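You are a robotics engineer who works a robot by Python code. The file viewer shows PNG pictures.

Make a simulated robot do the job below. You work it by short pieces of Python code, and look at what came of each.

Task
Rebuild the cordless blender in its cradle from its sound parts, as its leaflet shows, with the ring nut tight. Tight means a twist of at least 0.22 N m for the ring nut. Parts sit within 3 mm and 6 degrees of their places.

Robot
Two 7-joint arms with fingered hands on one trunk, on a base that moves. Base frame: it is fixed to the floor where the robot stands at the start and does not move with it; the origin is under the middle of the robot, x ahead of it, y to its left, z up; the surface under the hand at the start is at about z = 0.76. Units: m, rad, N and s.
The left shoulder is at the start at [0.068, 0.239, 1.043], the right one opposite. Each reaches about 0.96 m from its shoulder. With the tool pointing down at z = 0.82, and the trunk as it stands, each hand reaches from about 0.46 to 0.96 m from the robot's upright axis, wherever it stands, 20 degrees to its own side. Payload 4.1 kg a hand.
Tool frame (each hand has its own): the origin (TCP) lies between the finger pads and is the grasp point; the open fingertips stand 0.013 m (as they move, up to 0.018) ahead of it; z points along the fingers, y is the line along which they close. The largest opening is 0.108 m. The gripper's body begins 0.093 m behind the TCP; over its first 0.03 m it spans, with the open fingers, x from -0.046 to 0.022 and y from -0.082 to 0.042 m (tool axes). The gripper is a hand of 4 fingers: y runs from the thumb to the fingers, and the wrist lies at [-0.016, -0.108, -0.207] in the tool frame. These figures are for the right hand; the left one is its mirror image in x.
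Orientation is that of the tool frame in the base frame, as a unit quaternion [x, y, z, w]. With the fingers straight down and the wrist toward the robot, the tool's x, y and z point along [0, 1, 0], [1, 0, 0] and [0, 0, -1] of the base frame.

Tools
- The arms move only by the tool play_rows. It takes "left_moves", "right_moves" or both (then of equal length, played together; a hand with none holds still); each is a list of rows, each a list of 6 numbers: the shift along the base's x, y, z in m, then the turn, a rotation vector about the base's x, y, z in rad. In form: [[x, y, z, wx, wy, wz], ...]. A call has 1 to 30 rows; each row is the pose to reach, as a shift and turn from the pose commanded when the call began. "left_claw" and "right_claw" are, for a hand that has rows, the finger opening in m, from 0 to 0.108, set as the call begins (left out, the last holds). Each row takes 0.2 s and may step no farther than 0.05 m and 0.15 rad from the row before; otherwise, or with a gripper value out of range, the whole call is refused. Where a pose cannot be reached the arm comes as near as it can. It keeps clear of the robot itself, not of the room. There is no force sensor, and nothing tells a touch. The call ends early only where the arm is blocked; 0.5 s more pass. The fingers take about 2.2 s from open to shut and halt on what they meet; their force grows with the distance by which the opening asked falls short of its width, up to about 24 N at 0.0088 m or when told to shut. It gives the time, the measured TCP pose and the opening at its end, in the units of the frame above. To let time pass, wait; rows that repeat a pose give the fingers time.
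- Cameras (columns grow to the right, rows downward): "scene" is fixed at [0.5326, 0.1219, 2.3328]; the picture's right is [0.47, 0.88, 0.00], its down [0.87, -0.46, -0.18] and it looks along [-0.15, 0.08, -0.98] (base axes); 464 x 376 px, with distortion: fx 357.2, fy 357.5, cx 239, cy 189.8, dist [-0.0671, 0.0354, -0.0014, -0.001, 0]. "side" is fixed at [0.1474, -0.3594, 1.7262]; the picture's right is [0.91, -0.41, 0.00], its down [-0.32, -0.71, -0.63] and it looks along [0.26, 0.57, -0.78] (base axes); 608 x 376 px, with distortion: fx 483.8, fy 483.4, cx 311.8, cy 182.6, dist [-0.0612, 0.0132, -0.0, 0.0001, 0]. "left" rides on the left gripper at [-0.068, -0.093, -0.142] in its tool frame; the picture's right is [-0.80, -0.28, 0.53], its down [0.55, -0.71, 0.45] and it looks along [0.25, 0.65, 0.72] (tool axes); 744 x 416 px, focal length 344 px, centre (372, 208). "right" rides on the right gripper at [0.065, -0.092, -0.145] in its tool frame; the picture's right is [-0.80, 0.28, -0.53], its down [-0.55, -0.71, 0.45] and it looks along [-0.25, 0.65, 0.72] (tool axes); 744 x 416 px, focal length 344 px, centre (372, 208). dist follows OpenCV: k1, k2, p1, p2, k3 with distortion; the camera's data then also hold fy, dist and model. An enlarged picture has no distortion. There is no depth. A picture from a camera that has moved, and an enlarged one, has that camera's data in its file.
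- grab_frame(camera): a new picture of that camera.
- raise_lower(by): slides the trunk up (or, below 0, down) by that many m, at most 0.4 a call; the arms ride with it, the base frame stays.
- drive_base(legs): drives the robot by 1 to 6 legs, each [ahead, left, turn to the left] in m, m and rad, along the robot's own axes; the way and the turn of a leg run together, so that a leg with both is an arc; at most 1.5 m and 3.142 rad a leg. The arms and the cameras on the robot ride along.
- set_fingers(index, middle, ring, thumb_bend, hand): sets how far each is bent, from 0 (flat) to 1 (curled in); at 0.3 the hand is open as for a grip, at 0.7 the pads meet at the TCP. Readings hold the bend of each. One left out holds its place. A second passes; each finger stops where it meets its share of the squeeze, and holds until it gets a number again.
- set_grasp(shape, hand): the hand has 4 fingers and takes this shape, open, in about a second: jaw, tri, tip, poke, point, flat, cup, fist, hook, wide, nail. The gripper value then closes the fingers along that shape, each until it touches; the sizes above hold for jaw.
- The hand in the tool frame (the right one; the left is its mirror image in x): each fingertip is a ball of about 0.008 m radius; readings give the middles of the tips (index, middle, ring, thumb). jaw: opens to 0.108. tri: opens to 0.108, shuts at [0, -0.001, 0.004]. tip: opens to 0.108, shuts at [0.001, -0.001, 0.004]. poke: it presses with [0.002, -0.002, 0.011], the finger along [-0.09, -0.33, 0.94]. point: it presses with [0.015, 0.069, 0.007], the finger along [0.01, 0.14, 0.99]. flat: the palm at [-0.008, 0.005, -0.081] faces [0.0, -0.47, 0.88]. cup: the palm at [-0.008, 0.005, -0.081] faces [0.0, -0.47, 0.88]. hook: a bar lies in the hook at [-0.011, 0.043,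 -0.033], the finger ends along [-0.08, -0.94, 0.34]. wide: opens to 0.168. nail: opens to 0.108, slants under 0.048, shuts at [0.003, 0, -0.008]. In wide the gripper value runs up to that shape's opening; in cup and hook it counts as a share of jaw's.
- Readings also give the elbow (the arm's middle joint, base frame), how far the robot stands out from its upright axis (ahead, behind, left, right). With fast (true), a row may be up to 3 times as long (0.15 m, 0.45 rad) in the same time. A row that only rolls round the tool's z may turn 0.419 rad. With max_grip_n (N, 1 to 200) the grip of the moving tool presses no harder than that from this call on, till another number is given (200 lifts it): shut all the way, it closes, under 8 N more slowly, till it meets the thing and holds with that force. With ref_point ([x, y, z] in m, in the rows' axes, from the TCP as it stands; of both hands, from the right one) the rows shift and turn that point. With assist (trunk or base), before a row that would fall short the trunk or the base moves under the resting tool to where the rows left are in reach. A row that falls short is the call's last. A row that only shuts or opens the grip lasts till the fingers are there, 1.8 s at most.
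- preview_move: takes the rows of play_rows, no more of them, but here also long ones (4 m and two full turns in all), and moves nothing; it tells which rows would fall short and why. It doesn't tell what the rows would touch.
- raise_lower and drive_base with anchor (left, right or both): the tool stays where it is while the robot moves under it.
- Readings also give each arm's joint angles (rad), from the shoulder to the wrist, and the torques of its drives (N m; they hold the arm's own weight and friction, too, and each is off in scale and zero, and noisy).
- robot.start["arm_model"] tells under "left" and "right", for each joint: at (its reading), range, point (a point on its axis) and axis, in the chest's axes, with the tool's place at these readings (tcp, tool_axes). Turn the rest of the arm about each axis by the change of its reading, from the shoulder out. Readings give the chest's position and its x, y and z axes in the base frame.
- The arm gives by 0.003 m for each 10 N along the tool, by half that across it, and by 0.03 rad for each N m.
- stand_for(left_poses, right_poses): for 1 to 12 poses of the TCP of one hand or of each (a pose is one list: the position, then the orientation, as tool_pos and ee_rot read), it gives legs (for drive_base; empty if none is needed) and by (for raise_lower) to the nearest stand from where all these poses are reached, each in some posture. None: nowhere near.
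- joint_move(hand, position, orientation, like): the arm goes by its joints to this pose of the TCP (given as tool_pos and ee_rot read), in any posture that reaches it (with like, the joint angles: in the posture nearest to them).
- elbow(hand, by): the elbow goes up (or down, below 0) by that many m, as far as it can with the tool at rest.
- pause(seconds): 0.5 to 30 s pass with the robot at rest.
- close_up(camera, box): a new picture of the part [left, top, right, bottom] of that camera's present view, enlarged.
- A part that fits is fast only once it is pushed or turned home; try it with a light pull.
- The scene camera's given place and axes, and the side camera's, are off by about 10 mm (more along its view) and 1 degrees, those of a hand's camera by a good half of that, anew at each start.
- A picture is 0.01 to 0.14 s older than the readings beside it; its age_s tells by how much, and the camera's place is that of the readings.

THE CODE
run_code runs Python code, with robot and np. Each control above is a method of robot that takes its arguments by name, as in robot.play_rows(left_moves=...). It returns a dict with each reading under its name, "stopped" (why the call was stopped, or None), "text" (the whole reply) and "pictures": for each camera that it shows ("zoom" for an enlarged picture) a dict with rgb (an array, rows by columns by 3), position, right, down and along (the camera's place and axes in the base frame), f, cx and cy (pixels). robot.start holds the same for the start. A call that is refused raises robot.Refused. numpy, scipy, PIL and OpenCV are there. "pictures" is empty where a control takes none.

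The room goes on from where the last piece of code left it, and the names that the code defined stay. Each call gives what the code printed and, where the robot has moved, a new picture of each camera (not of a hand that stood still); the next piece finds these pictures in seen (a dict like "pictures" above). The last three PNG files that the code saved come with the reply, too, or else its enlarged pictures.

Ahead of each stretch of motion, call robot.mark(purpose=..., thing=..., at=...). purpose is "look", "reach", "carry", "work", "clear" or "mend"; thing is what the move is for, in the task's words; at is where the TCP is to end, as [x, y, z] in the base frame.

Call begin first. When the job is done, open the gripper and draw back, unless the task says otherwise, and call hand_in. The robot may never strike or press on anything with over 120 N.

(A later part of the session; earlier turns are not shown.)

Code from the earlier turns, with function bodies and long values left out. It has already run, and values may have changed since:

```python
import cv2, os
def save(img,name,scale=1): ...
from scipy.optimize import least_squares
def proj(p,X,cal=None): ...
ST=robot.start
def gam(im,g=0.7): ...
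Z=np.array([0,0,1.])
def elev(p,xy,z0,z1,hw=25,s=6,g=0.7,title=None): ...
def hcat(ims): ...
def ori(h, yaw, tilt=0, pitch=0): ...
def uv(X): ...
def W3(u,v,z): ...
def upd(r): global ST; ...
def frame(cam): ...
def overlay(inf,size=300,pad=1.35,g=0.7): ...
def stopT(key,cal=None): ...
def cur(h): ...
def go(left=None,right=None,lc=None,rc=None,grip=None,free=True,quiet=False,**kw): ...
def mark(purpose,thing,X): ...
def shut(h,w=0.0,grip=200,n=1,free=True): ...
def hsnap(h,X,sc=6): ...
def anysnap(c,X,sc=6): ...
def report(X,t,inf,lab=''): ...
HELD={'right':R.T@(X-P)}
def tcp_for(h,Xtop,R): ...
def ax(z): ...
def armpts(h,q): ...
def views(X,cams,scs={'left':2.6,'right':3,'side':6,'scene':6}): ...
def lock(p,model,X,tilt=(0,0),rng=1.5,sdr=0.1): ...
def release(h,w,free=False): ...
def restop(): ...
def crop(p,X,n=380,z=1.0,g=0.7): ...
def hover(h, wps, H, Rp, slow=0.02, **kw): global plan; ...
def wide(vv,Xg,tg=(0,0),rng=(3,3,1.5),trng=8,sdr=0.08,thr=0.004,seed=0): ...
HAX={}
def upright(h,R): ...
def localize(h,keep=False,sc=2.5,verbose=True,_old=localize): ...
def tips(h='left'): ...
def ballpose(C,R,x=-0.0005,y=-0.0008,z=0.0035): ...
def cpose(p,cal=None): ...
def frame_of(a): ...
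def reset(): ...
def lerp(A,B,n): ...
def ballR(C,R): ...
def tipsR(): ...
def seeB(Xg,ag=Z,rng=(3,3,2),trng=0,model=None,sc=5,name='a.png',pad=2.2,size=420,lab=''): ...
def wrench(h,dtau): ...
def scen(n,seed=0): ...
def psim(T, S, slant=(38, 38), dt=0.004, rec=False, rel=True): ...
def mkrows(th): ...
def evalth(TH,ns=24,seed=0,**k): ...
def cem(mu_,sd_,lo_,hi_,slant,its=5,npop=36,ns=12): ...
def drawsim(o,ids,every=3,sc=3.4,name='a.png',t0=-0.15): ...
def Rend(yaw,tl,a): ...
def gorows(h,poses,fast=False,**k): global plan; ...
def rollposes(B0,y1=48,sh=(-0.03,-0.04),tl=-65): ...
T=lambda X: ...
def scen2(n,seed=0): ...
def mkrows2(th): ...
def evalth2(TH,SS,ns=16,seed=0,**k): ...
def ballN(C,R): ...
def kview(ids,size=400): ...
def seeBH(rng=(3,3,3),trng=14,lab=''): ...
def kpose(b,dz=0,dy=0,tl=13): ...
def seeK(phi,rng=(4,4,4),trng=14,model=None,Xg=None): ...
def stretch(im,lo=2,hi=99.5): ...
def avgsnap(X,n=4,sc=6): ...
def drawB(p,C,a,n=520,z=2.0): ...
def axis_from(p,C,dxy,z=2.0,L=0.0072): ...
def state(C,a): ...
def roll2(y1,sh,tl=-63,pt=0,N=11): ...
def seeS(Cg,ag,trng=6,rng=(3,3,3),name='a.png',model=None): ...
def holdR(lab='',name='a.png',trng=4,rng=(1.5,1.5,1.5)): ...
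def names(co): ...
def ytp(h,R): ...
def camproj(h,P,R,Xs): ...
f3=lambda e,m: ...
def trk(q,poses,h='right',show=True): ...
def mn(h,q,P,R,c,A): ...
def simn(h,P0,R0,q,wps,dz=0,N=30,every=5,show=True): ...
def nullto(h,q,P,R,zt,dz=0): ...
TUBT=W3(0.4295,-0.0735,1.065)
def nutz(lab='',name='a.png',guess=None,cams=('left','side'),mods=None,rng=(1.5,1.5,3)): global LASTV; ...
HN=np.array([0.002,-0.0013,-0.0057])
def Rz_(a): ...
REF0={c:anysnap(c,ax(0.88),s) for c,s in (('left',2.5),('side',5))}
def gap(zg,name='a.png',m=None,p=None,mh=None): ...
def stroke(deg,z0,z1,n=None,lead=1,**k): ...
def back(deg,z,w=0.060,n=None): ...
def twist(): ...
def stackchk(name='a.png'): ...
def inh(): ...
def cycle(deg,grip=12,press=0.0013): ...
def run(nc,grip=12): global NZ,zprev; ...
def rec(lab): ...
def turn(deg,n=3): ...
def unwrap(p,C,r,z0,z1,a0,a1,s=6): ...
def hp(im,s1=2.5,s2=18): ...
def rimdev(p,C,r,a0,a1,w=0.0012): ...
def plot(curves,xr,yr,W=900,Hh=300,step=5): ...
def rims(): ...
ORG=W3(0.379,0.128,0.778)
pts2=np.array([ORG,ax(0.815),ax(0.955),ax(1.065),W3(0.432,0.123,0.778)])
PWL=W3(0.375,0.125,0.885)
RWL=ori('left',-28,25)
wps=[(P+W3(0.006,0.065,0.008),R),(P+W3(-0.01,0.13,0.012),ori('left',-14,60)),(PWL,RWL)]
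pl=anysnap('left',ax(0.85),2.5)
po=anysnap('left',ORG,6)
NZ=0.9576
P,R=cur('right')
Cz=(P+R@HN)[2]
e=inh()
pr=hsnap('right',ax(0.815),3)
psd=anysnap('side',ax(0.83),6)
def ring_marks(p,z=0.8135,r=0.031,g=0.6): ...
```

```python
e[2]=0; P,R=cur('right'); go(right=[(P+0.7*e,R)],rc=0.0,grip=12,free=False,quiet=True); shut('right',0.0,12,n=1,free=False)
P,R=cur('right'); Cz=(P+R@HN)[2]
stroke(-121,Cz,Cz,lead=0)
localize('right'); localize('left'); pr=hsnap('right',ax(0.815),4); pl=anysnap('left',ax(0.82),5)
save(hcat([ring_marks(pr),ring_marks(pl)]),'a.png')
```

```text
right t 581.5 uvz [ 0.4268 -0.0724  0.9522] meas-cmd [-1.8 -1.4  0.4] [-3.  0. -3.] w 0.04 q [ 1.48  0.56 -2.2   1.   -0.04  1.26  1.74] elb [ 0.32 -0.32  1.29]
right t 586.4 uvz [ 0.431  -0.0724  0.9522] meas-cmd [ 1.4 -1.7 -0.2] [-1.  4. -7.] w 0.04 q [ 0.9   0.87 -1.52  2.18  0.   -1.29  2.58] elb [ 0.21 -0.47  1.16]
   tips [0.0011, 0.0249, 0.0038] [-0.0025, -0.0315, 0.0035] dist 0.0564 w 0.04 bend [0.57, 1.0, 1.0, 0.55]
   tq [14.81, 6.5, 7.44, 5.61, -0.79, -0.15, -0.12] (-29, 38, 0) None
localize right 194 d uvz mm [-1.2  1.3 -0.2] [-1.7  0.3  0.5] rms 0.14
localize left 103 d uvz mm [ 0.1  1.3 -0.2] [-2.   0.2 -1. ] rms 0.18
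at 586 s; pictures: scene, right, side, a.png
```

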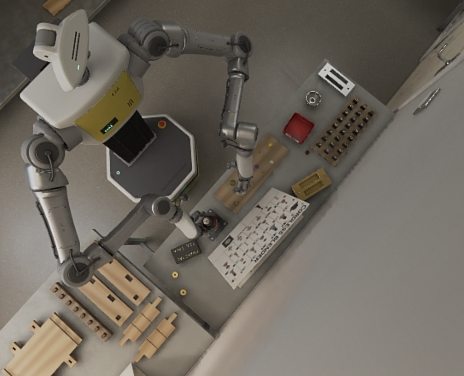

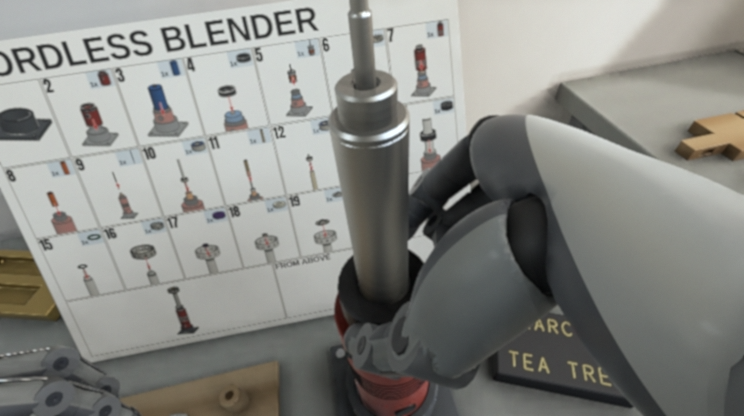

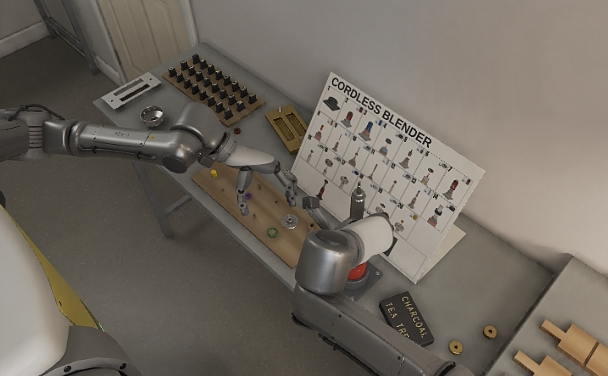

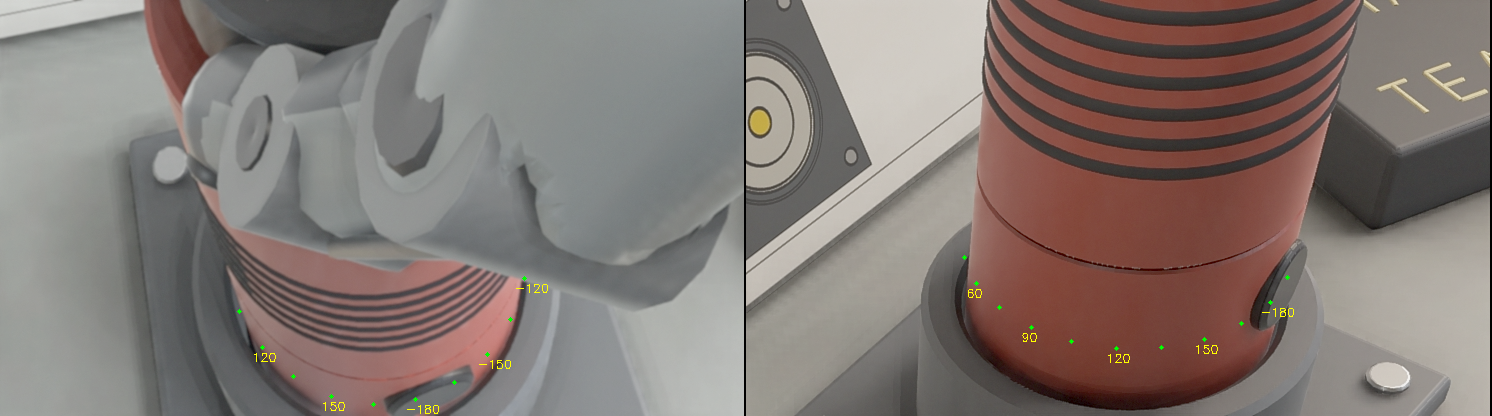

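```python
turn(-4.5,2)
PW=W3(0.44,-0.20,1.09); RW=ori('right',12,42)
mark('clear','ring nut',PW)
release('right',0.064)
P,R=cur('right'); dr=-(R[:,0]*[1,1,0]); dr/=np.linalg.norm(dr)
wps=[(P+dr*0.035+[0,0,0.008],R),(P+dr*0.08+W3(0.01,0,0.05),ori('right',-22,40)),(PW,RW)]
Pq,Rq,q=simn('right',P,R,ST['right_joint angles'],wps,every=4)
print(camproj('right',PW,RW,np.array([ax(1.12),ax(1.065),ax(0.95)])))
sp=frame('side') if False else anysnap('side',ax(1.0),1)
def armproj(q,p=sp):
    a=armpts('right',q); o,_=cpose(p); d=ax(1.08)-o; d/=np.linalg.norm(d); S=np.vstack([np.linspace(a[0],a[2],8),a[3:]]); return np.linalg.norm(np.cross(S-o,d),axis=1).round(2)
print(armproj(q))
for zt in (1.2,1.1): 
    q2=nullto('right',q,PW,RW,zt); print(zt,q2.round(2),armproj(q2))
save(sp['rgb'],'a.png')
```

```text
right t 587.3 uvz [ 0.4311 -0.0726  0.9522] meas-cmd [ 0.3 -1.3 -0.8] [-1.  8. -3.] w 0.0399 q [ 0.89  0.83 -1.51  2.18  0.01 -1.39  2.61] elb [ 0.21 -0.47  1.15]
right t 589.1 uvz [ 0.4311 -0.0726  0.9522] meas-cmd [-0.9 -2.3 -0.5] [-0.  7. -5.] w 0.0667 q [ 0.89  0.83 -1.51  2.18  0.01 -1.39  2.61] elb [ 0.21 -0.46  1.15]
[ 0.417 -0.094  0.959] (-33, 38, 0) m0.28 [ 0.87  0.89 -1.52  2.23 -0.01 -1.38  2.61] elb [ 0.2  -0.48  1.15] fore [ 0.21 -0.16  1.06] wr [ 0.25 -0.15  1.11] leaf 0.123 top 0.233
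[ 0.403 -0.124  0.985] (-27, 39, 0) m0.19 [ 0.86  1.06 -1.51  2.32 -0.03 -1.2   2.56] elb [ 0.17 -0.53  1.19] fore [ 0.2  -0.22  1.08] wr [ 0.24 -0.2   1.14] leaf 0.144 top 0.247
[ 0.403 -0.148  1.014] (-17, 40, 0) m0.18 [ 0.89  1.23 -1.49  2.33  0.01 -0.91  2.47] elb [ 0.14 -0.56  1.24] fore [ 0.22 -0.27  1.11] wr [ 0.26 -0.25  1.16] leaf 0.154 top 0.259
[ 0.415 -0.164  1.038] (-8, 41, 0) m0.24 [ 0.97  1.33 -1.5   2.28  0.12 -0.62  2.34] elb [ 0.13 -0.58  1.28] fore [ 0.25 -0.31  1.13] wr [ 0.29 -0.29  1.18] leaf 0.153 top 0.265
[ 0.425 -0.179  1.06 ] (0, 41, 0) m0.30 [ 1.1   1.4  -1.57  2.21  0.27 -0.36  2.18] elb [ 0.12 -0.58  1.32] fore [ 0.28 -0.34  1.16] wr [ 0.32 -0.33  1.2 ] leaf 0.153 top 0.276
[ 0.433 -0.191  1.076] (7, 42, 0) m0.36 [ 1.27  1.43 -1.73  2.15  0.43 -0.18  2.03] elb [ 0.12 -0.58  1.35] fore [ 0.3  -0.36  1.17] wr [ 0.34 -0.35  1.22] leaf 0.154 top 0.290
[ 0.438 -0.198  1.087] (11, 42, 0) m0.41 [ 1.44  1.43 -1.92  2.1   0.52 -0.04  1.94] elb [ 0.13 -0.57  1.38] fore [ 0.31 -0.37  1.19] wr [ 0.36 -0.37  1.23] leaf 0.155 top 0.300
[ 0.44 -0.2   1.09] (12, 42, 0) m0.43 [ 1.5   1.43 -1.98  2.09  0.53  0.01  1.93] elb [ 0.13 -0.56  1.39] fore [ 0.32 -0.37  1.19] wr [ 0.37 -0.37  1.23] leaf 0.155 top 0.303
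([[177.0, 192.0], [219.0, 248.0], [274.0, 324.0]], array([ 0.36 , -0.267,  1.241]))
[0.31 0.3  0.28 0.27 0.26 0.25 0.23 0.22 0.21]
1.2 [ 1.5   1.43 -1.98  2.09  0.53  0.01  1.93] [0.31 0.3  0.28 0.27 0.26 0.25 0.23 0.22 0.21]
1.1 [ 1.5   1.43 -1.98  2.09  0.53  0.01  1.93] [0.31 0.3  0.28 0.27 0.26 0.25 0.23 0.22 0.21]
at 589 s; pictures: scene, right, side, a.png
```

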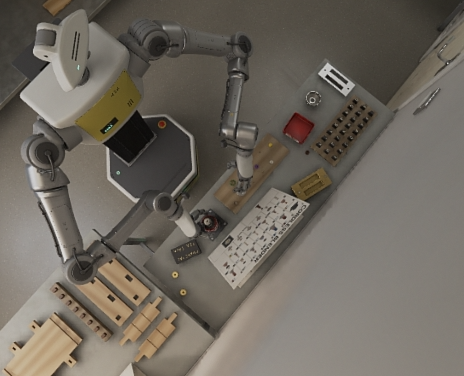

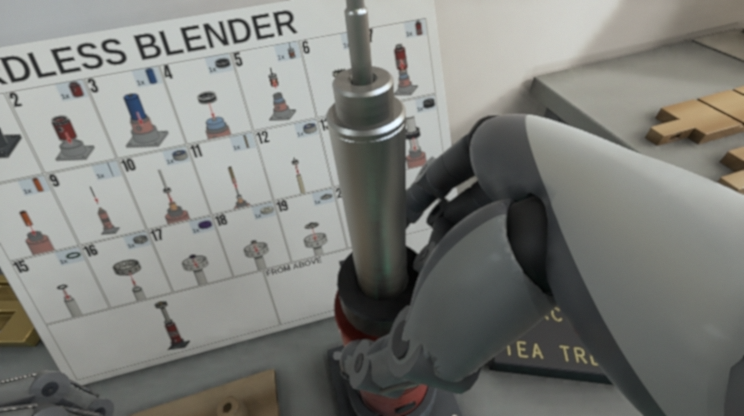

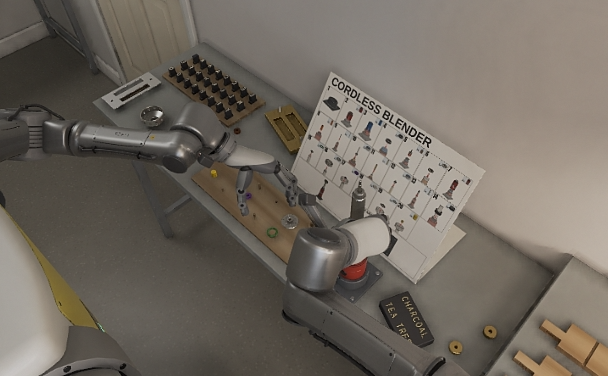

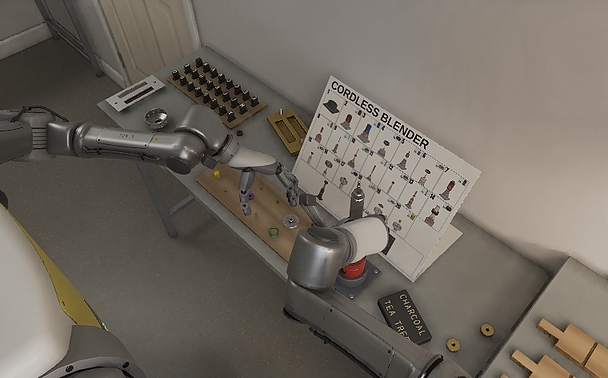

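```python
RW=ori('right',5,42); PW=W3(0.445,-0.195,1.085); wps[-1]=(PW,RW)
go(right=wps,rc=0.04,grip=200,vmax=0.03,v0=0.008,rnd=0.015) if False else None
go(right=wps,vmax=0.03,v0=0.008,rnd=0.015,grip=200)
localize('right'); localize('left',verbose=False)
vs=views(ax(1.03),('right','side','scene'),{'right':2.4,'side':5,'scene':6})
m={'side':[('s',-80,-16,12.45),('c',0,8.7,(-110,110)),('s',3,16,2.95)],'right':[('s',-80,-16,12.5),('s',3,16,2.95),('c',0,8.15,(-120,120))],'scene':[('c',0,8.6,'all')]}
TUBT,t,inf=wide([(vs[c],m[c]) for c in vs],TUBT,(0,0),rng=(4,4,1),trng=2); report(TUBT,t,inf,'tube top')
save(hcat([overlay(i,400,1.3,0.6) for i in inf]+[ring_marks(anysnap('side',ax(0.84),5))]),'a.png')
po=views(ORG,('left','side','scene','right'),{'left':6,'side':6,'scene':6,'right':6})
save(hcat([crop(po[c],ORG,400,z,0.7) for c,z in (('left',1),('side',4),('scene',6),('right',3))]),'b.png')
```

```text
right t 591.4 uvz [ 0.4452 -0.1978  1.0856] meas-cmd [ 0.2 -2.9  0.6] [-5.  1.  2.] w 0.0666 q [ 1.31  1.45 -1.75  2.15  0.48 -0.18  2.01] elb [ 0.12 -0.57  1.36]
localize right 208 d uvz mm [ 0.1  0.2 -0.1] [-0.4  0.1  0.5] rms 0.13
tube top uvz [ 0.4287 -0.0748  1.0658] tilt deg uv [-0.04  0.22] [('right', 0.72, [-0.06, 0.11, 0.17]), ('side', 0.88, [-0.01, -0.17, 0.0]), ('scene', 0.66, [0.1])]
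at 591 s; pictures: scene, right, side, a.png, b.png
```

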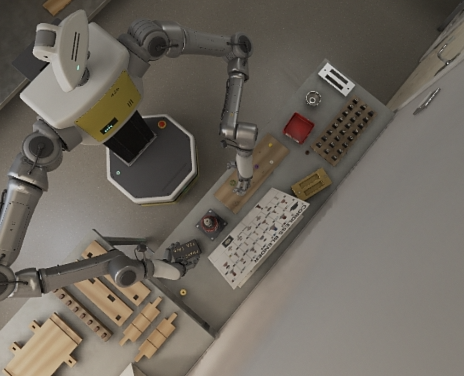

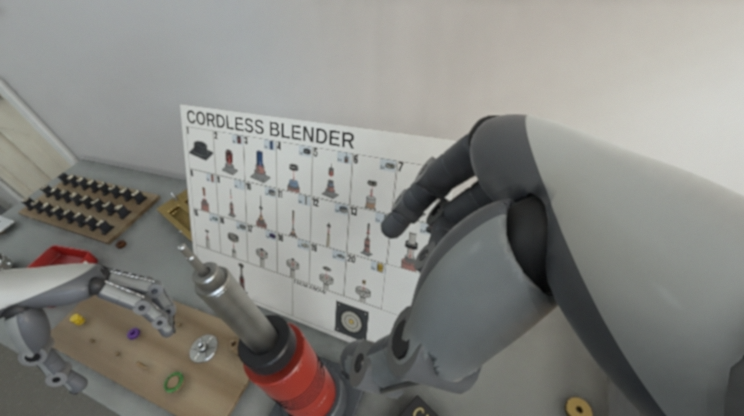

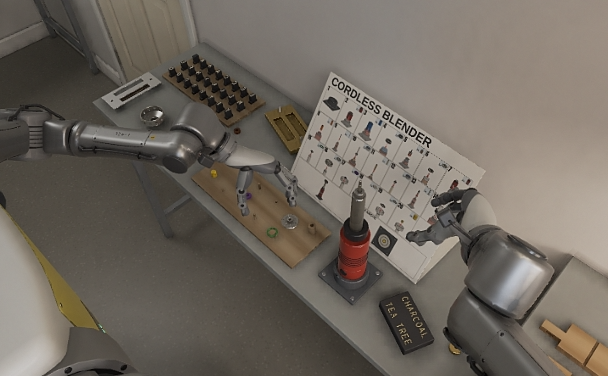

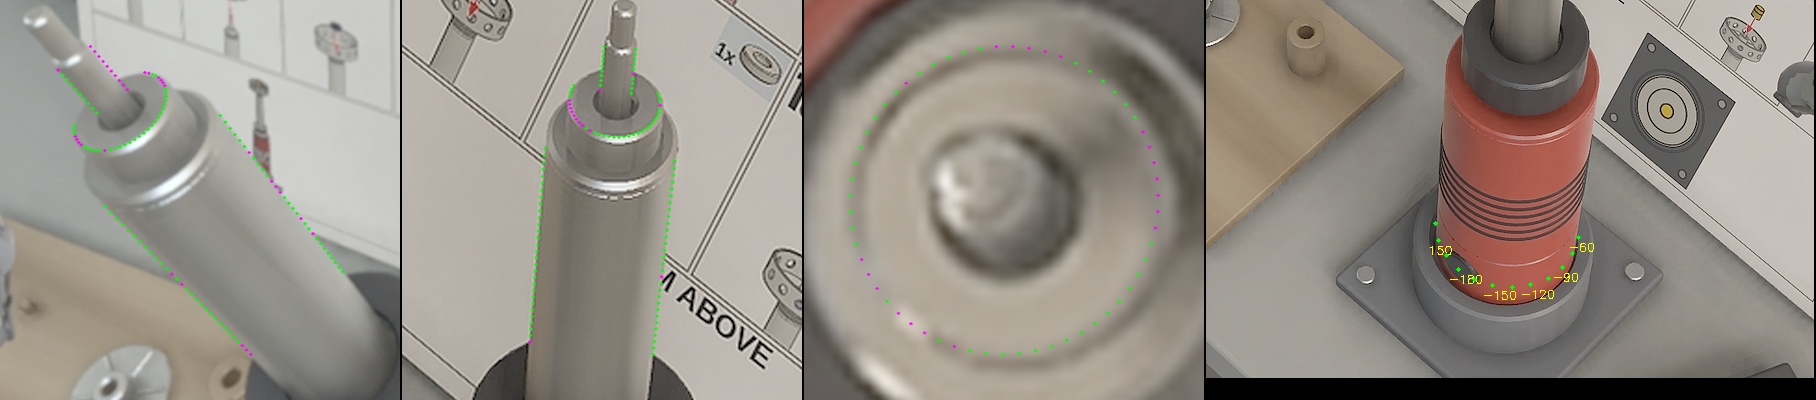

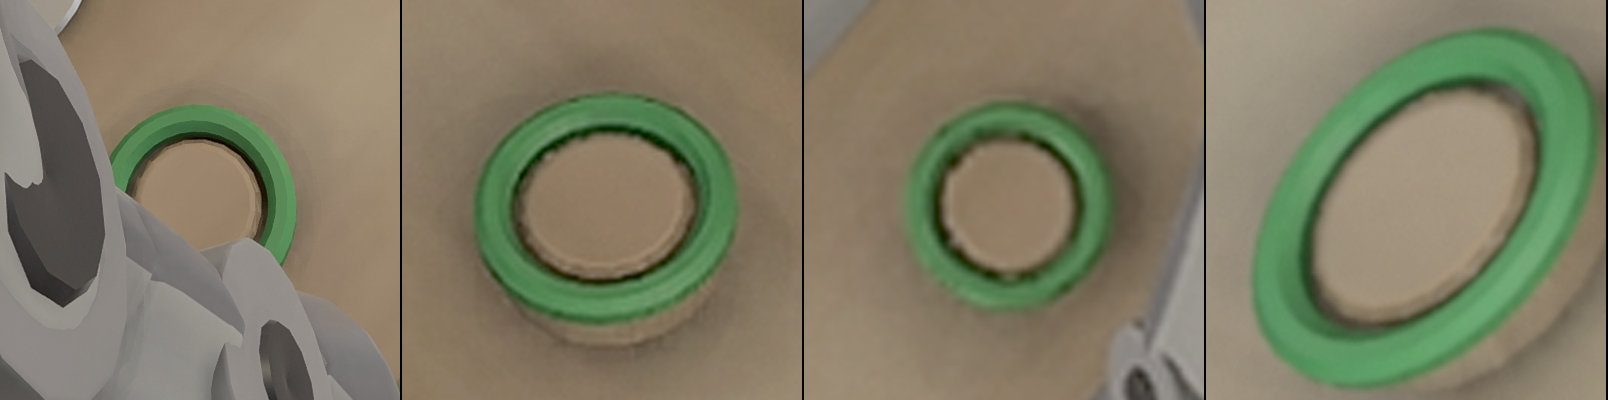

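```python
def green(p):
    im=p['rgb'].astype(np.float32); return (im[...,1]-np.maximum(im[...,0],im[...,2]*1.0))/(im.sum(-1)/3+10)
def outline(p,X,rad=0.02,thr=0.12):
    g=cv2.GaussianBlur(green(p),(0,0),1.0); u=proj(p,X)[0]; o,R=cpose(p); ppm=p['f']/((X-o)@R[:,2]); yy,xx=np.mgrid[:g.shape[0],:g.shape[1]]
    m=((g>thr)&(np.hypot(xx-u[0],yy-u[1])<rad*ppm)).astype(np.uint8); m=cv2.morphologyEx(m,cv2.MORPH_OPEN,np.ones((2,2),np.uint8))
    cs,_=cv2.findContours(cv2.resize(m,None,fx=1,fy=1),cv2.RETR_LIST,cv2.CHAIN_APPROX_NONE); E=np.vstack([c[:,0,:] for c in cs if len(c)>30]).astype(float); return E,ppm
def torusd(p,E,C,a,Rm):
    o,R=cpose(p); d=np.c_[(E[:,0]-p['cx'])/p['f'],(E[:,1]-p['cy'])/p['f'],np.ones(len(E))]@R.T; d/=np.linalg.norm(d,axis=1)[:,None]
    Q=frame_of(a); an=np.linspace(0,2*np.pi,240,endpoint=False); K=C+Rm*(np.cos(an)[:,None]*Q[:,0]+np.sin(an)[:,None]*Q[:,1])-o
    return np.sqrt(np.maximum(((K**2).sum(1)[None,:]-(d@K.T)**2).min(1),0))
def fitO(ps,C0,a0=Z,Rm=0.0109,r=0.0019,free=False,sdt=0.1,sdz=0.003,name='a.png',rad=0.02):
    Es=[outline(p,C0,rad) for p in ps]; Q=frame_of(a0)
    def un(x): return x[:3],(lambda v:v/np.linalg.norm(v))(a0+Q[:,0]*x[3]+Q[:,1]*x[4]),x[5],x[6:]
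    x=np.r_[C0,0,0,Rm,[r]*len(ps)]; x0=x.copy(); S=np.r_[0.004,0.004,sdz,sdt,sdt,0.001 if free else 0.00003,[0.0005 if free else 0.00012]*len(ps)]
    for sc in (0.001,0.0004,0.00015):
        def res(x):
            C,a,R_,rr=un(x); o=[(x-x0)/S]
            for p,(E,ppm),r_ in zip(ps,Es,rr):
                E=E[::max(1,len(E)//150)]; q=(torusd(p,E,C,a,R_)-r_)/max(sc,0.5/ppm); o.append(np.sign(q)*np.sqrt(np.log1p(q*q))*0.7)
            return np.concatenate(o)
        x=least_squares(res,x,x_scale=np.minimum(S,0.001*np.r_[1,1,1,30,30,1,[1]*len(ps)]),max_nfev=25).x
    C,a,R_,rr=un(x); ims=[]
    for p,(E,ppm),r_ in zip(ps,Es,rr):
        q=np.abs(torusd(p,E,C,a,R_)-r_)<max(0.0002,0.9/ppm); z=300/(0.034*ppm); im=crop(p,C,300,z,0.7).copy(); u=proj(p,C)[0]
        for e,k in list(zip(E,q))[::3]: cv2.circle(im,(int((e[0]-u[0])*z+150),int((e[1]-u[1])*z+150)),1,(255,255,0) if k else (255,0,255),-1)
        ims.append(im)
    print('O-ring',uv(C),'tilt uv deg',np.degrees(uv(a)[:2]).round(1),'R %.2f'%(R_*1e3),(rr*1e3).round(2))
    if name: save(hcat(ims),name)
    return C,a
OC,a=fitO([po[c] for c in po],ORG+[0,0,-0.002],free=True,sdt=0.01)
save(hcat([elev(po['side'],OC,0.755,0.795,hw=20,s=10),elev(po['right'],OC,0.755,0.795,hw=20,s=10)]),'b.png')
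```

```text
O-ring [0.3796 0.1282 0.7749] tilt uv deg [-0.4 -0.6] R 11.07 [1.92 1.98 2.32 1.99]
at 591 s; pictures: a.png, b.png
```

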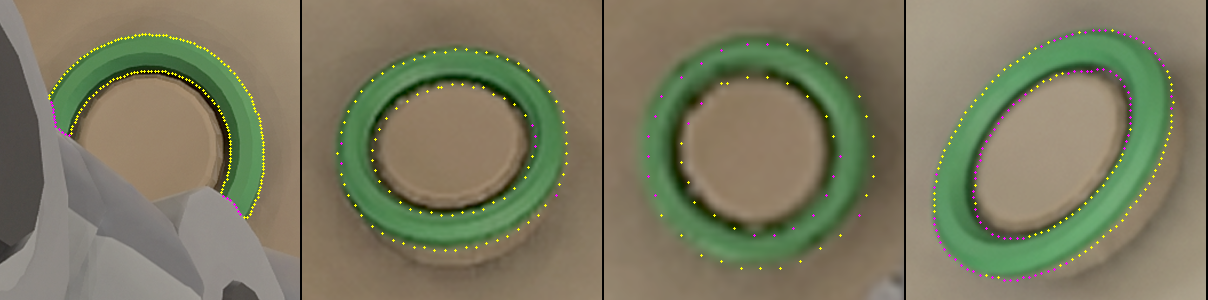

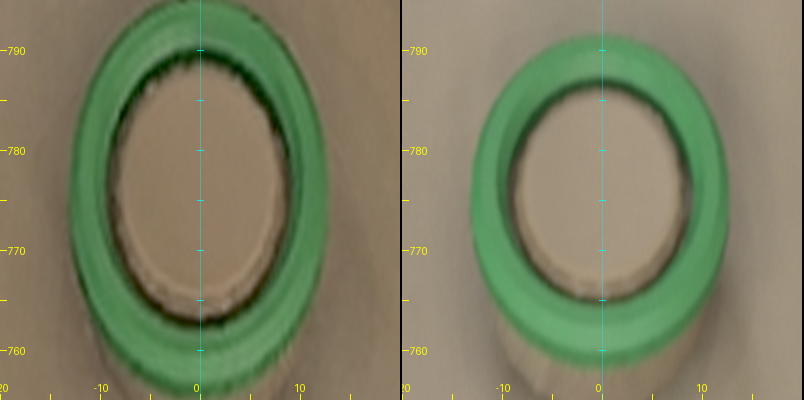

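```python
OC=W3(0.3796,0.1282,0.7752); RO=ori('left',-46,7)
def ballNL(C,R): return ballpose(C,R,x=-0.0019,y=-0.0008,z=-0.0085)
PGO=ballNL(OC,RO)
mark('reach','O-ring',PGO)
upd(robot.set_grasp(shape='nail',hand='left')); restop()
hover('left',[],PGO+[0,0,0.022],RO,slow=0.012,lc=0.036,grip=200,vmax=0.03)
print(ST['left_fingertips'],ST['left_bend']); localize('left')
P,R=stopT(('left',ST['t']))
def tipmarks(p,h='left',g=0.7):
    P,R=stopT((h,ST['t'])); q=dict(p); im=p['rgb'].copy()
    for f in (ST[h+'_fingertips'][0],ST[h+'_fingertips'][3]):
        x=proj(p,P+R@np.array(f))[0]; cv2.circle(im,(int(round(x[0])),int(round(x[1]))),1,(0,255,255),-1)
    q['rgb']=im; return q
po=views(OC+[0,0,0.012],('left','side','right'),{'left':4,'side':6,'right':6})
save(hcat([crop(tipmarks(po[c]),OC+[0,0,0.014],440,z,0.7) for c,z in (('left',1),('side',2.4),('right',2))]),'b.png')
C,a=fitO([po['left'],po['side']],OC,sdt=0.005,sdz=0.0003,Rm=0.01105)
```

```text
left t 595.0 uvz [0.3806 0.1288 0.7888] meas-cmd [-0.3  0.7  0.3] [ 2.  3. -2.] w 0.036 q [ 0.45  0.79 -1.01  1.91  0.71 -0.8   0.33] elb [0.1  0.47 1.05]
[[-0.0012, 0.0263, -0.0083], [0.0097, -0.0039, -0.0512], [0.0269, -0.0079, -0.0604], [0.0004, -0.0254, -0.0088]] [0.64, 0.93, 0.95, 0.28]
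localize left 55 d uvz mm [-0.1  0.5 -0.2] [ 1.  -0.2 -0.6] rms 0.31
O-ring [0.3799 0.1283 0.7745] tilt uv deg [-0.2 -0. ] R 11.07 [2.02 2.02]
at 595 s; pictures: scene, left, side, b.png, a.png
```

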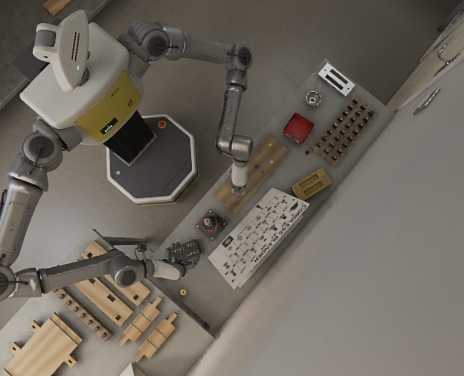

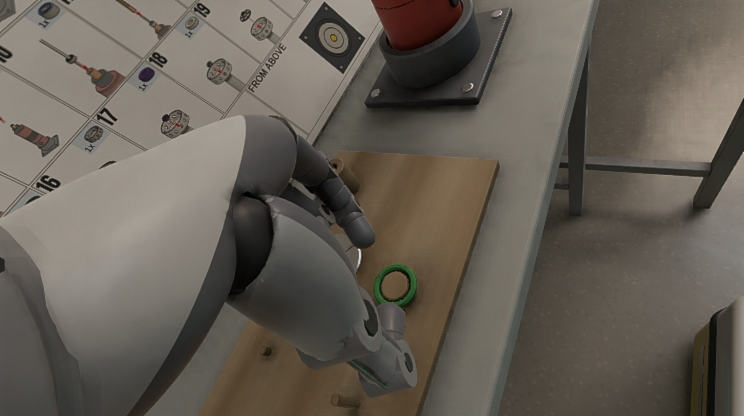

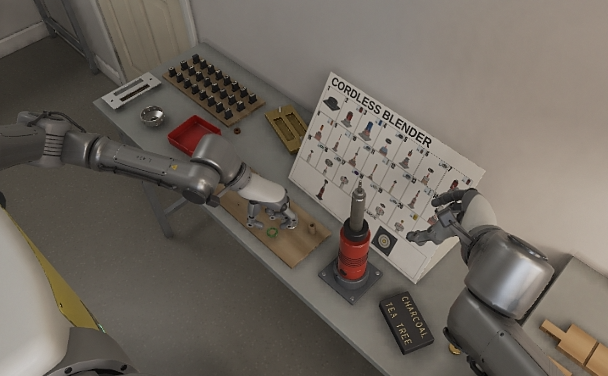

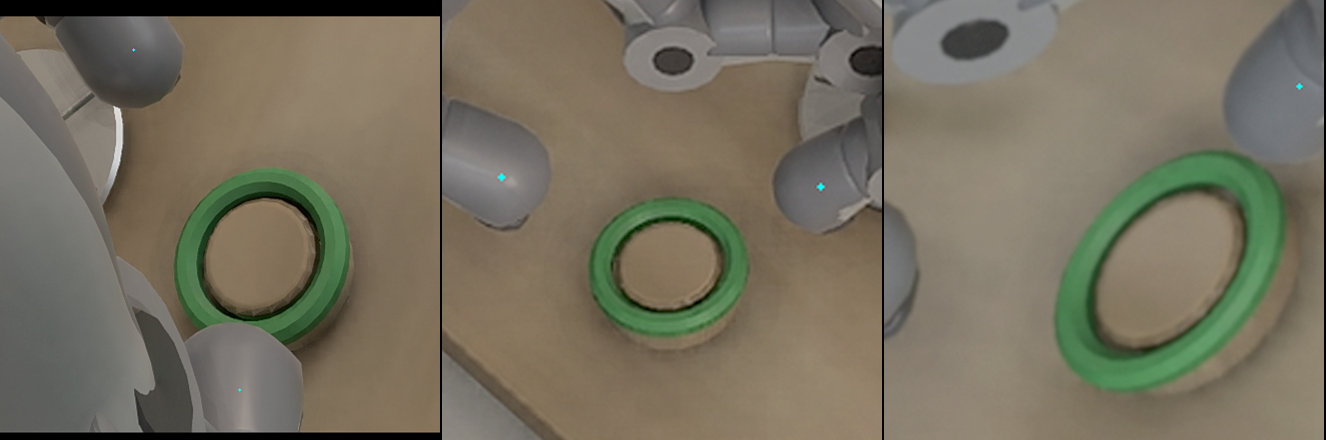

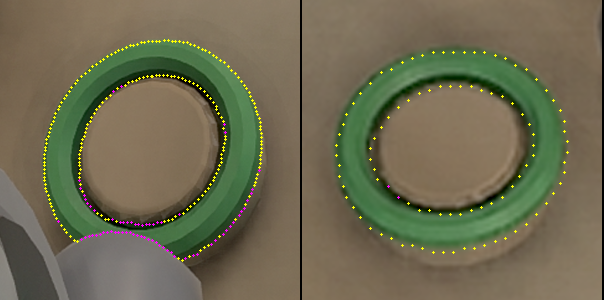

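```python
OC=W3(0.3799,0.1283,0.7748); PGO=ballpose(W3(0.3799,0.1283,0.7738),RO,x=-0.0009,y=0.0002,z=-0.0085)
go(left=[(PGO,RO)],vmax=0.006,v0=0.004,v1=0.002,acc=0.003,free=False); tips()
shut('left',0.0,5,n=2,free=False); tips(); localize('left')
P,R=stopT(('left',ST['t'])); print('balls',[uv(P+R@np.array(f)) for f in (ST['left_fingertips'][0],ST['left_fingertips'][3])])
po=views(OC,('left','side','right'),{'left':5,'side':6,'right':6})
save(hcat([crop(tipmarks(po[c]),OC,440,z,0.7) for c,z in (('left',1),('side',2.6),('right',2))]),'b.png')
C,a=fitO([po['left'],po['side']],OC,sdt=0.1,sdz=0.001,Rm=0.01105)
```

```text
left t 596.2 uvz [0.3797 0.1284 0.7653] meas-cmd [-0.1  1.4  1.9] [ 2.  2. -1.] w 0.0366 q [ 0.44  0.76 -1.03  1.85  0.7  -0.76  0.3 ] elb [0.09 0.47 1.04]
   tips [-0.0012, 0.0263, -0.0083] [0.0004, -0.0254, -0.0088] dist 0.0517 bend [0.64, 0.93, 0.95, 0.28] tq [13.49  8.99  5.68  4.29 -0.98  0.43 -0.06]
left t 597.1 uvz [0.3797 0.1284 0.7653] meas-cmd [-0.3  0.6  2.9] [ 1. -1. -2.] w 0.0206 q [ 0.44  0.76 -1.02  1.85  0.7  -0.76  0.3 ] elb [0.09 0.47 1.04]
   tips [-0.0026, 0.0189, -0.0081] [-0.0006, -0.0184, -0.0089] dist 0.0373 bend [0.7, 0.93, 0.95, 0.3] tq [12.63 10.65  5.67  3.74 -0.61 -0.04 -0.05]
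localize left 44 d uvz mm [ 0.9  1.  -0.5] [ 1. -0. -0.] rms 0.32
balls [array([0.3922, 0.1153, 0.776 ]), array([0.3678, 0.1436, 0.7766])]
O-ring [0.3787 0.1262 0.7752] tilt uv deg [-7.1 -9.8] R 11.11 [2.01 2.  ]
at 597 s; pictures: scene, left, side, b.png, a.png
```

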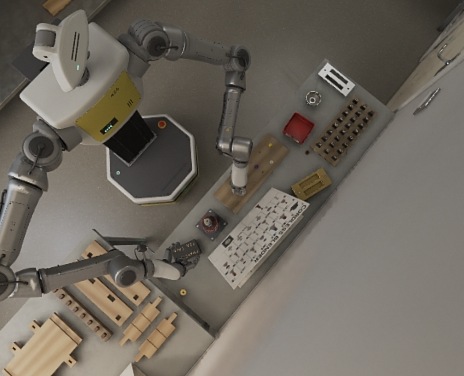

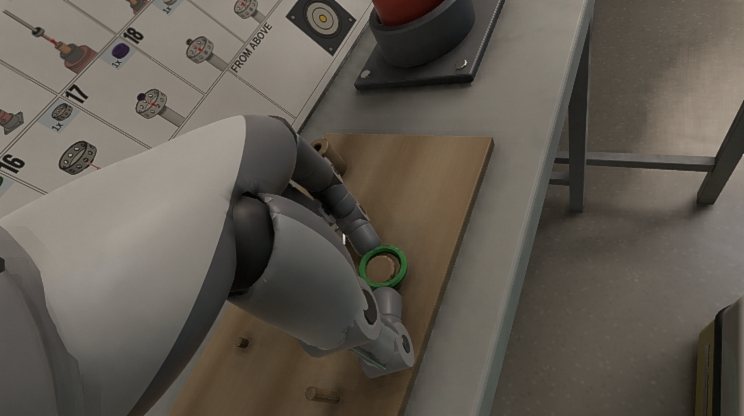

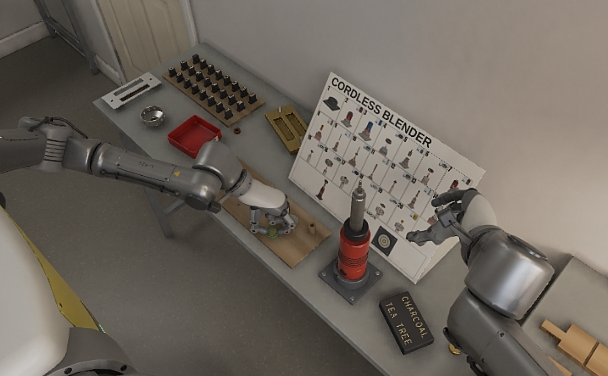

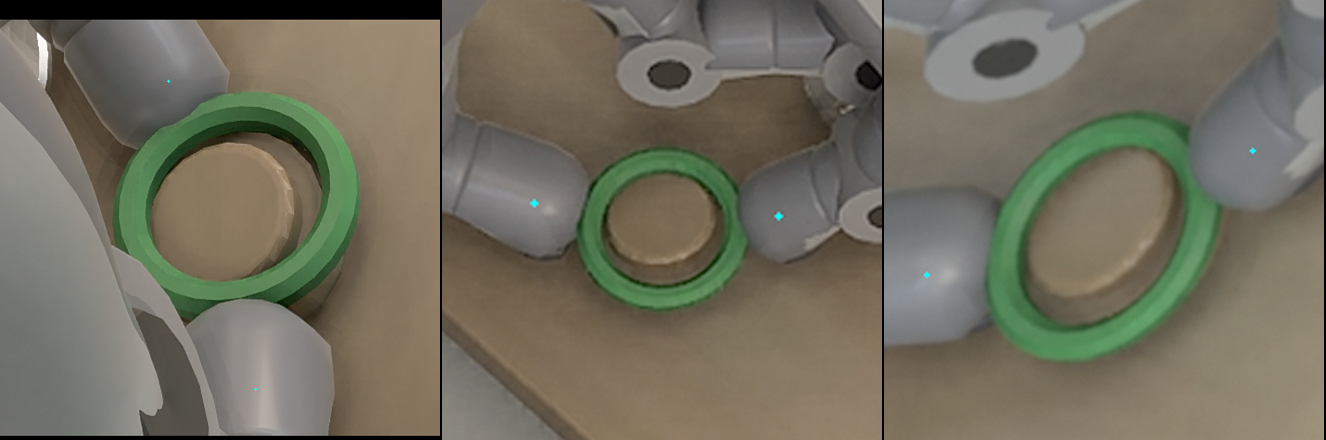

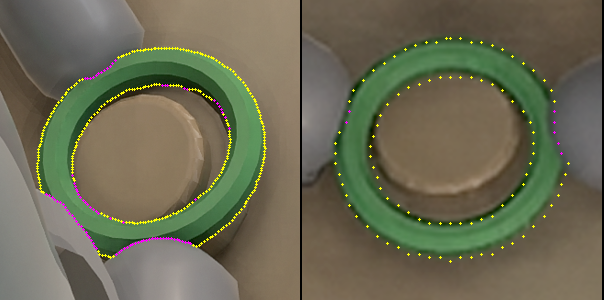

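```python
HELD['left']=R.T@(C-P); HAX['left']=R.T@a; print(HELD['left']*1e3,HAX['left'])
def seeO(lab='',cams=('left','side'),name='b.png',sdz=0.002,zs={'left':1,'side':2.6,'right':2}):
    localize('left',verbose=False); P,R=stopT(('left',ST['t'])); Cg=P+R@HELD['left']; po=views(Cg,cams,{'left':5,'side':6,'right':6,'scene':6})
    C,a=fitO([po[c] for c in cams],Cg,R@HAX['left'],sdt=0.2,sdz=sdz,Rm=0.01108,r=0.002,name='a.png'); HELD['left']=R.T@(C-P); HAX['left']=R.T@a
    f=np.array(ST['left_fingertips']); print(lab,'t',ST['t'],'in hand',(HELD['left']*1e3).round(2),HAX['left'].round(3),'rel balls',((HELD['left']-(f[0]+f[3])/2)*1e3).round(1),'dist %.1f'%((f[0][1]-f[3][1])*1e3))
    if name: save(hcat([crop(tipmarks(po[c]),C,440,zs.get(c,4),0.7) for c in cams]),name)
    return C,a
mark('carry','O-ring',ax(1.05))
P,R=cur('left')
gorows('left',[(P+[0,0,z],R) for z in (0.001,0.0025,0.004,0.0055,0.0065)],lc=0.0,grip=3,free=False); tips()
C,a=seeO('lifted')
```

```text
[-4.6527  1.619  -7.0596] [-0.3235  0.0375 -0.9455]
left t 598.4 uvz [0.3797 0.1284 0.7718] meas-cmd [0.7 0.8 0.7] [ 3.  3. -3.] w 0.02 q [ 0.44  0.77 -1.02  1.86  0.7  -0.77  0.31] elb [0.09 0.47 1.04]
   tips [-0.0026, 0.0189, -0.0081] [-0.0006, -0.0184, -0.0089] dist 0.0373 bend [0.71, 0.97, 0.99, 0.29] tq [14.5  10.21  6.92  5.   -1.    0.72 -0.04]
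O-ring [0.3786 0.1258 0.7791] tilt uv deg [-7.6 -9.1] R 11.12 [1.96 1.99]
lifted t 598.4 in hand [-5.13  1.53 -6.88] [-0.321  0.019 -0.947] rel balls [-3.5  1.3  1.6] dist 37.3
at 598 s; pictures: scene, left, side, a.png, b.png
```

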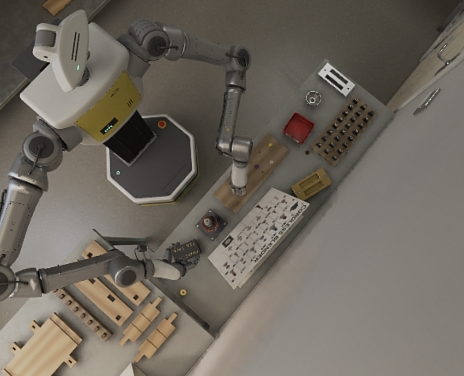

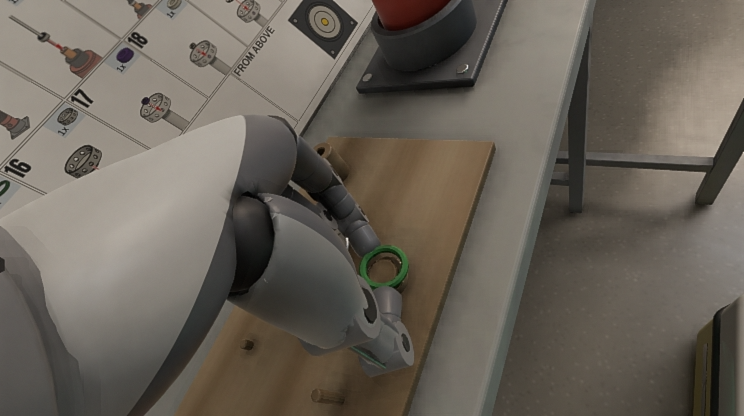

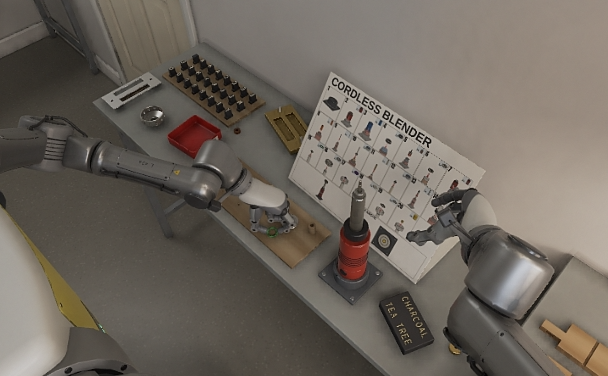

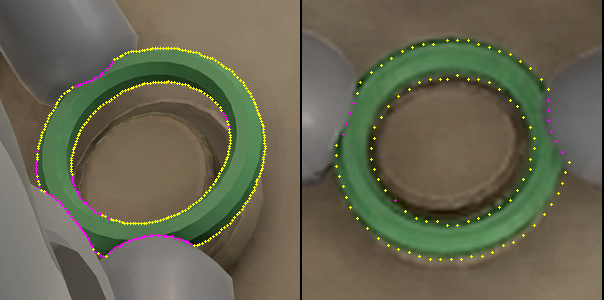

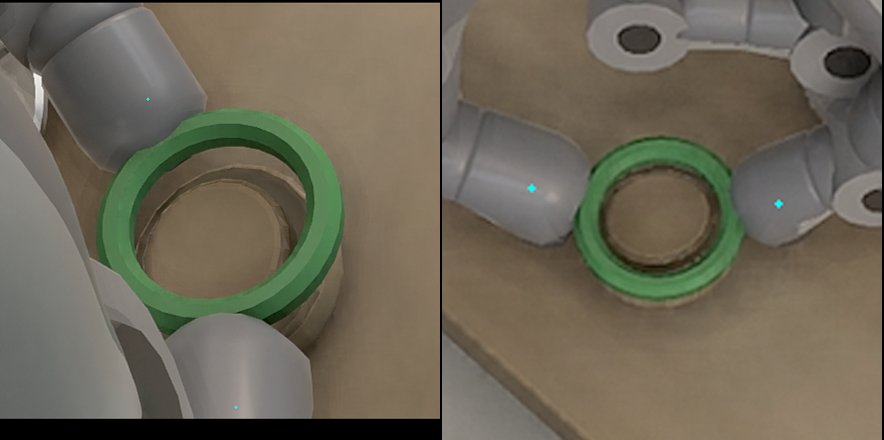

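```python
def camO(lab=''):
    P,R=stopT(('left',ST['t'])); Cg=P+R@HELD['left']; p=hsnap('left',Cg,6)
    C,a=fitO([p],Cg,R@HAX['left'],sdt=0.2,sdz=0.004,Rm=0.0111,r=0.00198,name='a.png'); o,Rc=cpose(p); d=Rc.T@(C-o)
    print('  ',lab,'t',ST['t'],'image pos mm at 165:',(d[:2]/d[2]*165).round(2),'depth %.1f'%(d[2]*1e3),'axis cam',(Rc.T@a).round(3),'in hand',(R.T@(C-P)*1e3).round(2)); return C,a
camO('before')
P,R=cur('left')
gorows('left',[(P+[0,0,z],R) for z in np.linspace(0.001,0.008,7)]); tips()
C,a=camO('after')
```

```text
O-ring [0.3772 0.1264 0.7815] tilt uv deg [-6.1 -9.7] R 11.10 [1.94]
   before t 598.4 image pos mm at 165: [ 5.49 28.51] depth 175.7 axis cam [-0.274 -0.624 -0.732] in hand [-5.93  0.11 -9.14]
left t 600.2 uvz [0.3802 0.1281 0.7803] meas-cmd [ 1.1 -0.6  1.2] [ 4.  3. -3.] w 0.02 q [ 0.45  0.78 -1.02  1.89  0.7  -0.79  0.32] elb [0.09 0.47 1.05]
   tips [-0.0026, 0.0189, -0.0081] [-0.0006, -0.0184, -0.0089] dist 0.0373 bend [0.71, 0.97, 0.99, 0.29] tq [14.91  9.8   7.24  5.36 -0.91  0.74 -0.03]
O-ring [0.3768 0.1246 0.7902] tilt uv deg [-6.2 -9.9] R 11.10 [1.91]
   after t 600.2 image pos mm at 165: [ 5.5  28.48] depth 175.6 axis cam [-0.27  -0.626 -0.732] in hand [-5.99  0.07 -9.23]
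at 600 s; pictures: scene, left, side, a.png
```

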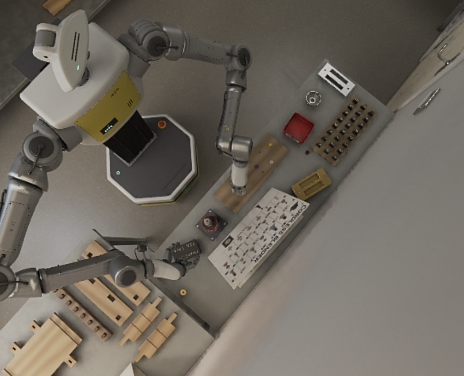

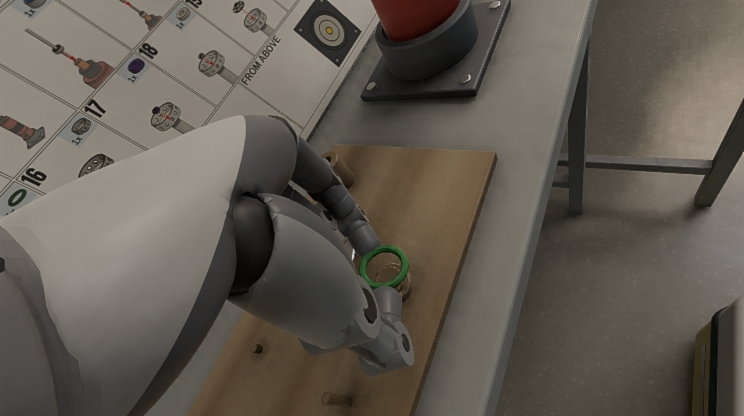

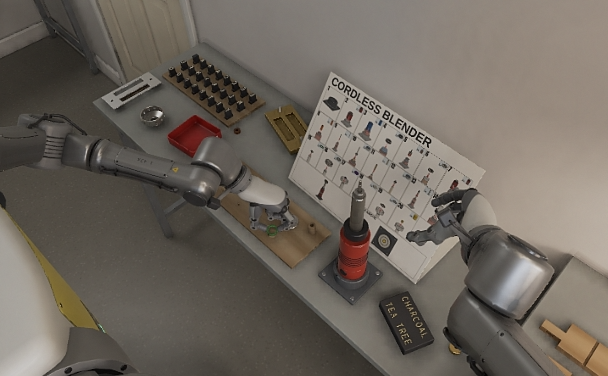

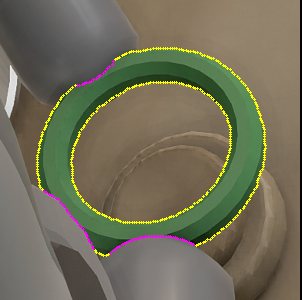

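```python
HELD['left']=np.array([-0.0054,0.0011,-0.0076]); P,R=cur('left'); HAX['left']=R.T@a
Rp=upright('left',ori('left',-42,19)); H=tcp_for('left',np.array([TUBT[0],TUBT[1],1.0745]),Rp)
wps=[(P+W3(0.004,0,0.04),R),(W3(0.425,0.05,1.02),ori('left',-43,15)),(H+W3(0,0.04,0.05),Rp),(H+[0,0,0.052],Rp),(H+[0,0,0.03],Rp),(H,Rp)]
_=simn('left',P,R,ST['left_joint angles'],wps,every=6)
go(left=wps,vmax=0.035,v0=0.006,v1=0.003,rnd=0.016,acc=0.008)
localize('right',verbose=False); camO('hover')
def lockT(p,c):
    m={'side':[('s',-60,-25,12.45),('s',8,16,2.95)],'right':[('s',-60,-25,12.5),('s',10,16,2.95),('s',19.5,27,2.3)],'left':[('s',-70,-40,12.5),('s',19.5,27,2.3),('c',28.7,2.2,(90,270))]}[c]
    return lock(p,m,TUBT)
def measO(name='a.png'):
    localize('left',verbose=False); localize('right',verbose=False); P,R=stopT(('left',ST['t'])); Cg=P+R@HELD['left']
    vs=views(ax(1.06),('left','right','side'),{'left':3,'right':4,'side':6}); lk={c:lockT(vs[c],c) for c in vs}; print()
    C,a=fitO([lk[c][0] for c in vs],Cg,R@HAX['left'],sdt=0.1,Rm=0.01108,r=0.00198,name=name); print('RING - AXIS mm',(uv(C-TUBT)*1e3).round(2))
    save(hcat([overlay(lk[c][1],380,1.3,0.6) for c in vs]),'b.png'); return C,a
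C,a=measO()
```

```text
[0.392 0.113 0.86 ] (-45, 9, 0) m0.50 [ 0.54  0.82 -0.97  2.01  0.81 -0.91  0.4 ] elb [0.12 0.48 1.08] fore [0.29 0.19 1.06] wr [0.35 0.22 1.06] leaf 0.104 top 0.626
[0.414 0.071 0.966] (-44, 13, 0) m0.43 [ 0.72  0.81 -0.89  2.08  0.98 -1.07  0.54] elb [0.18 0.46 1.12] fore [0.32 0.17 1.16] wr [0.38 0.19 1.16] leaf 0.136 top 0.635
[0.427 0.013 1.063] (-43, 17, 1) m0.42 [ 0.9   0.74 -0.83  2.09  1.09 -1.18  0.69] elb [0.23 0.43 1.15] fore [0.33 0.12 1.24] wr [0.39 0.14 1.25] leaf 0.171 top 0.642
[ 0.43  -0.067  1.114] (-42, 18, 3) m0.49 [ 1.04  0.58 -0.85  2.03  1.06 -1.24  0.82] elb [0.27 0.36 1.17] fore [0.33 0.06 1.29] wr [0.4  0.07 1.3 ] leaf 0.192 top 0.612
[ 0.43  -0.072  1.066] (-42, 18, 3) m0.52 [ 0.97  0.56 -0.9   2.    0.97 -1.18  0.8 ] elb [0.26 0.36 1.14] fore [0.33 0.05 1.24] wr [0.4  0.07 1.25] leaf 0.167 top 0.578
left t 605.1 uvz [ 0.43   -0.0717  1.0655] meas-cmd [-0.   0.6 -0.1] [-2. -2.  0.] w 0.0202 q [ 0.96  0.55 -0.9   2.01  0.96 -1.19  0.8 ] elb [0.26 0.36 1.14]
O-ring [ 0.4278 -0.074   1.0763] tilt uv deg [ 2.1 -1.3] R 11.10 [1.92]
   hover t 605.1 image pos mm at 165: [ 5.68 28.  ] depth 175.7 axis cam [-0.288 -0.653 -0.701] in hand [-6.4   0.42 -9.3 ]
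  lock left [-0.4 -0.3 -0.2] 0.78;  lock right [0.2 0.4 0. ] 0.76;  lock side [ 0.1 -0.2 -0. ] 0.87;
O-ring [ 0.4287 -0.0749  1.0748] tilt uv deg [ 1.3 -1.3] R 11.10 [1.83 2.01 2.05]
RING - AXIS mm [-0.04 -0.12  9.03]
at 605 s; pictures: scene, left, side, a.png, b.png
```

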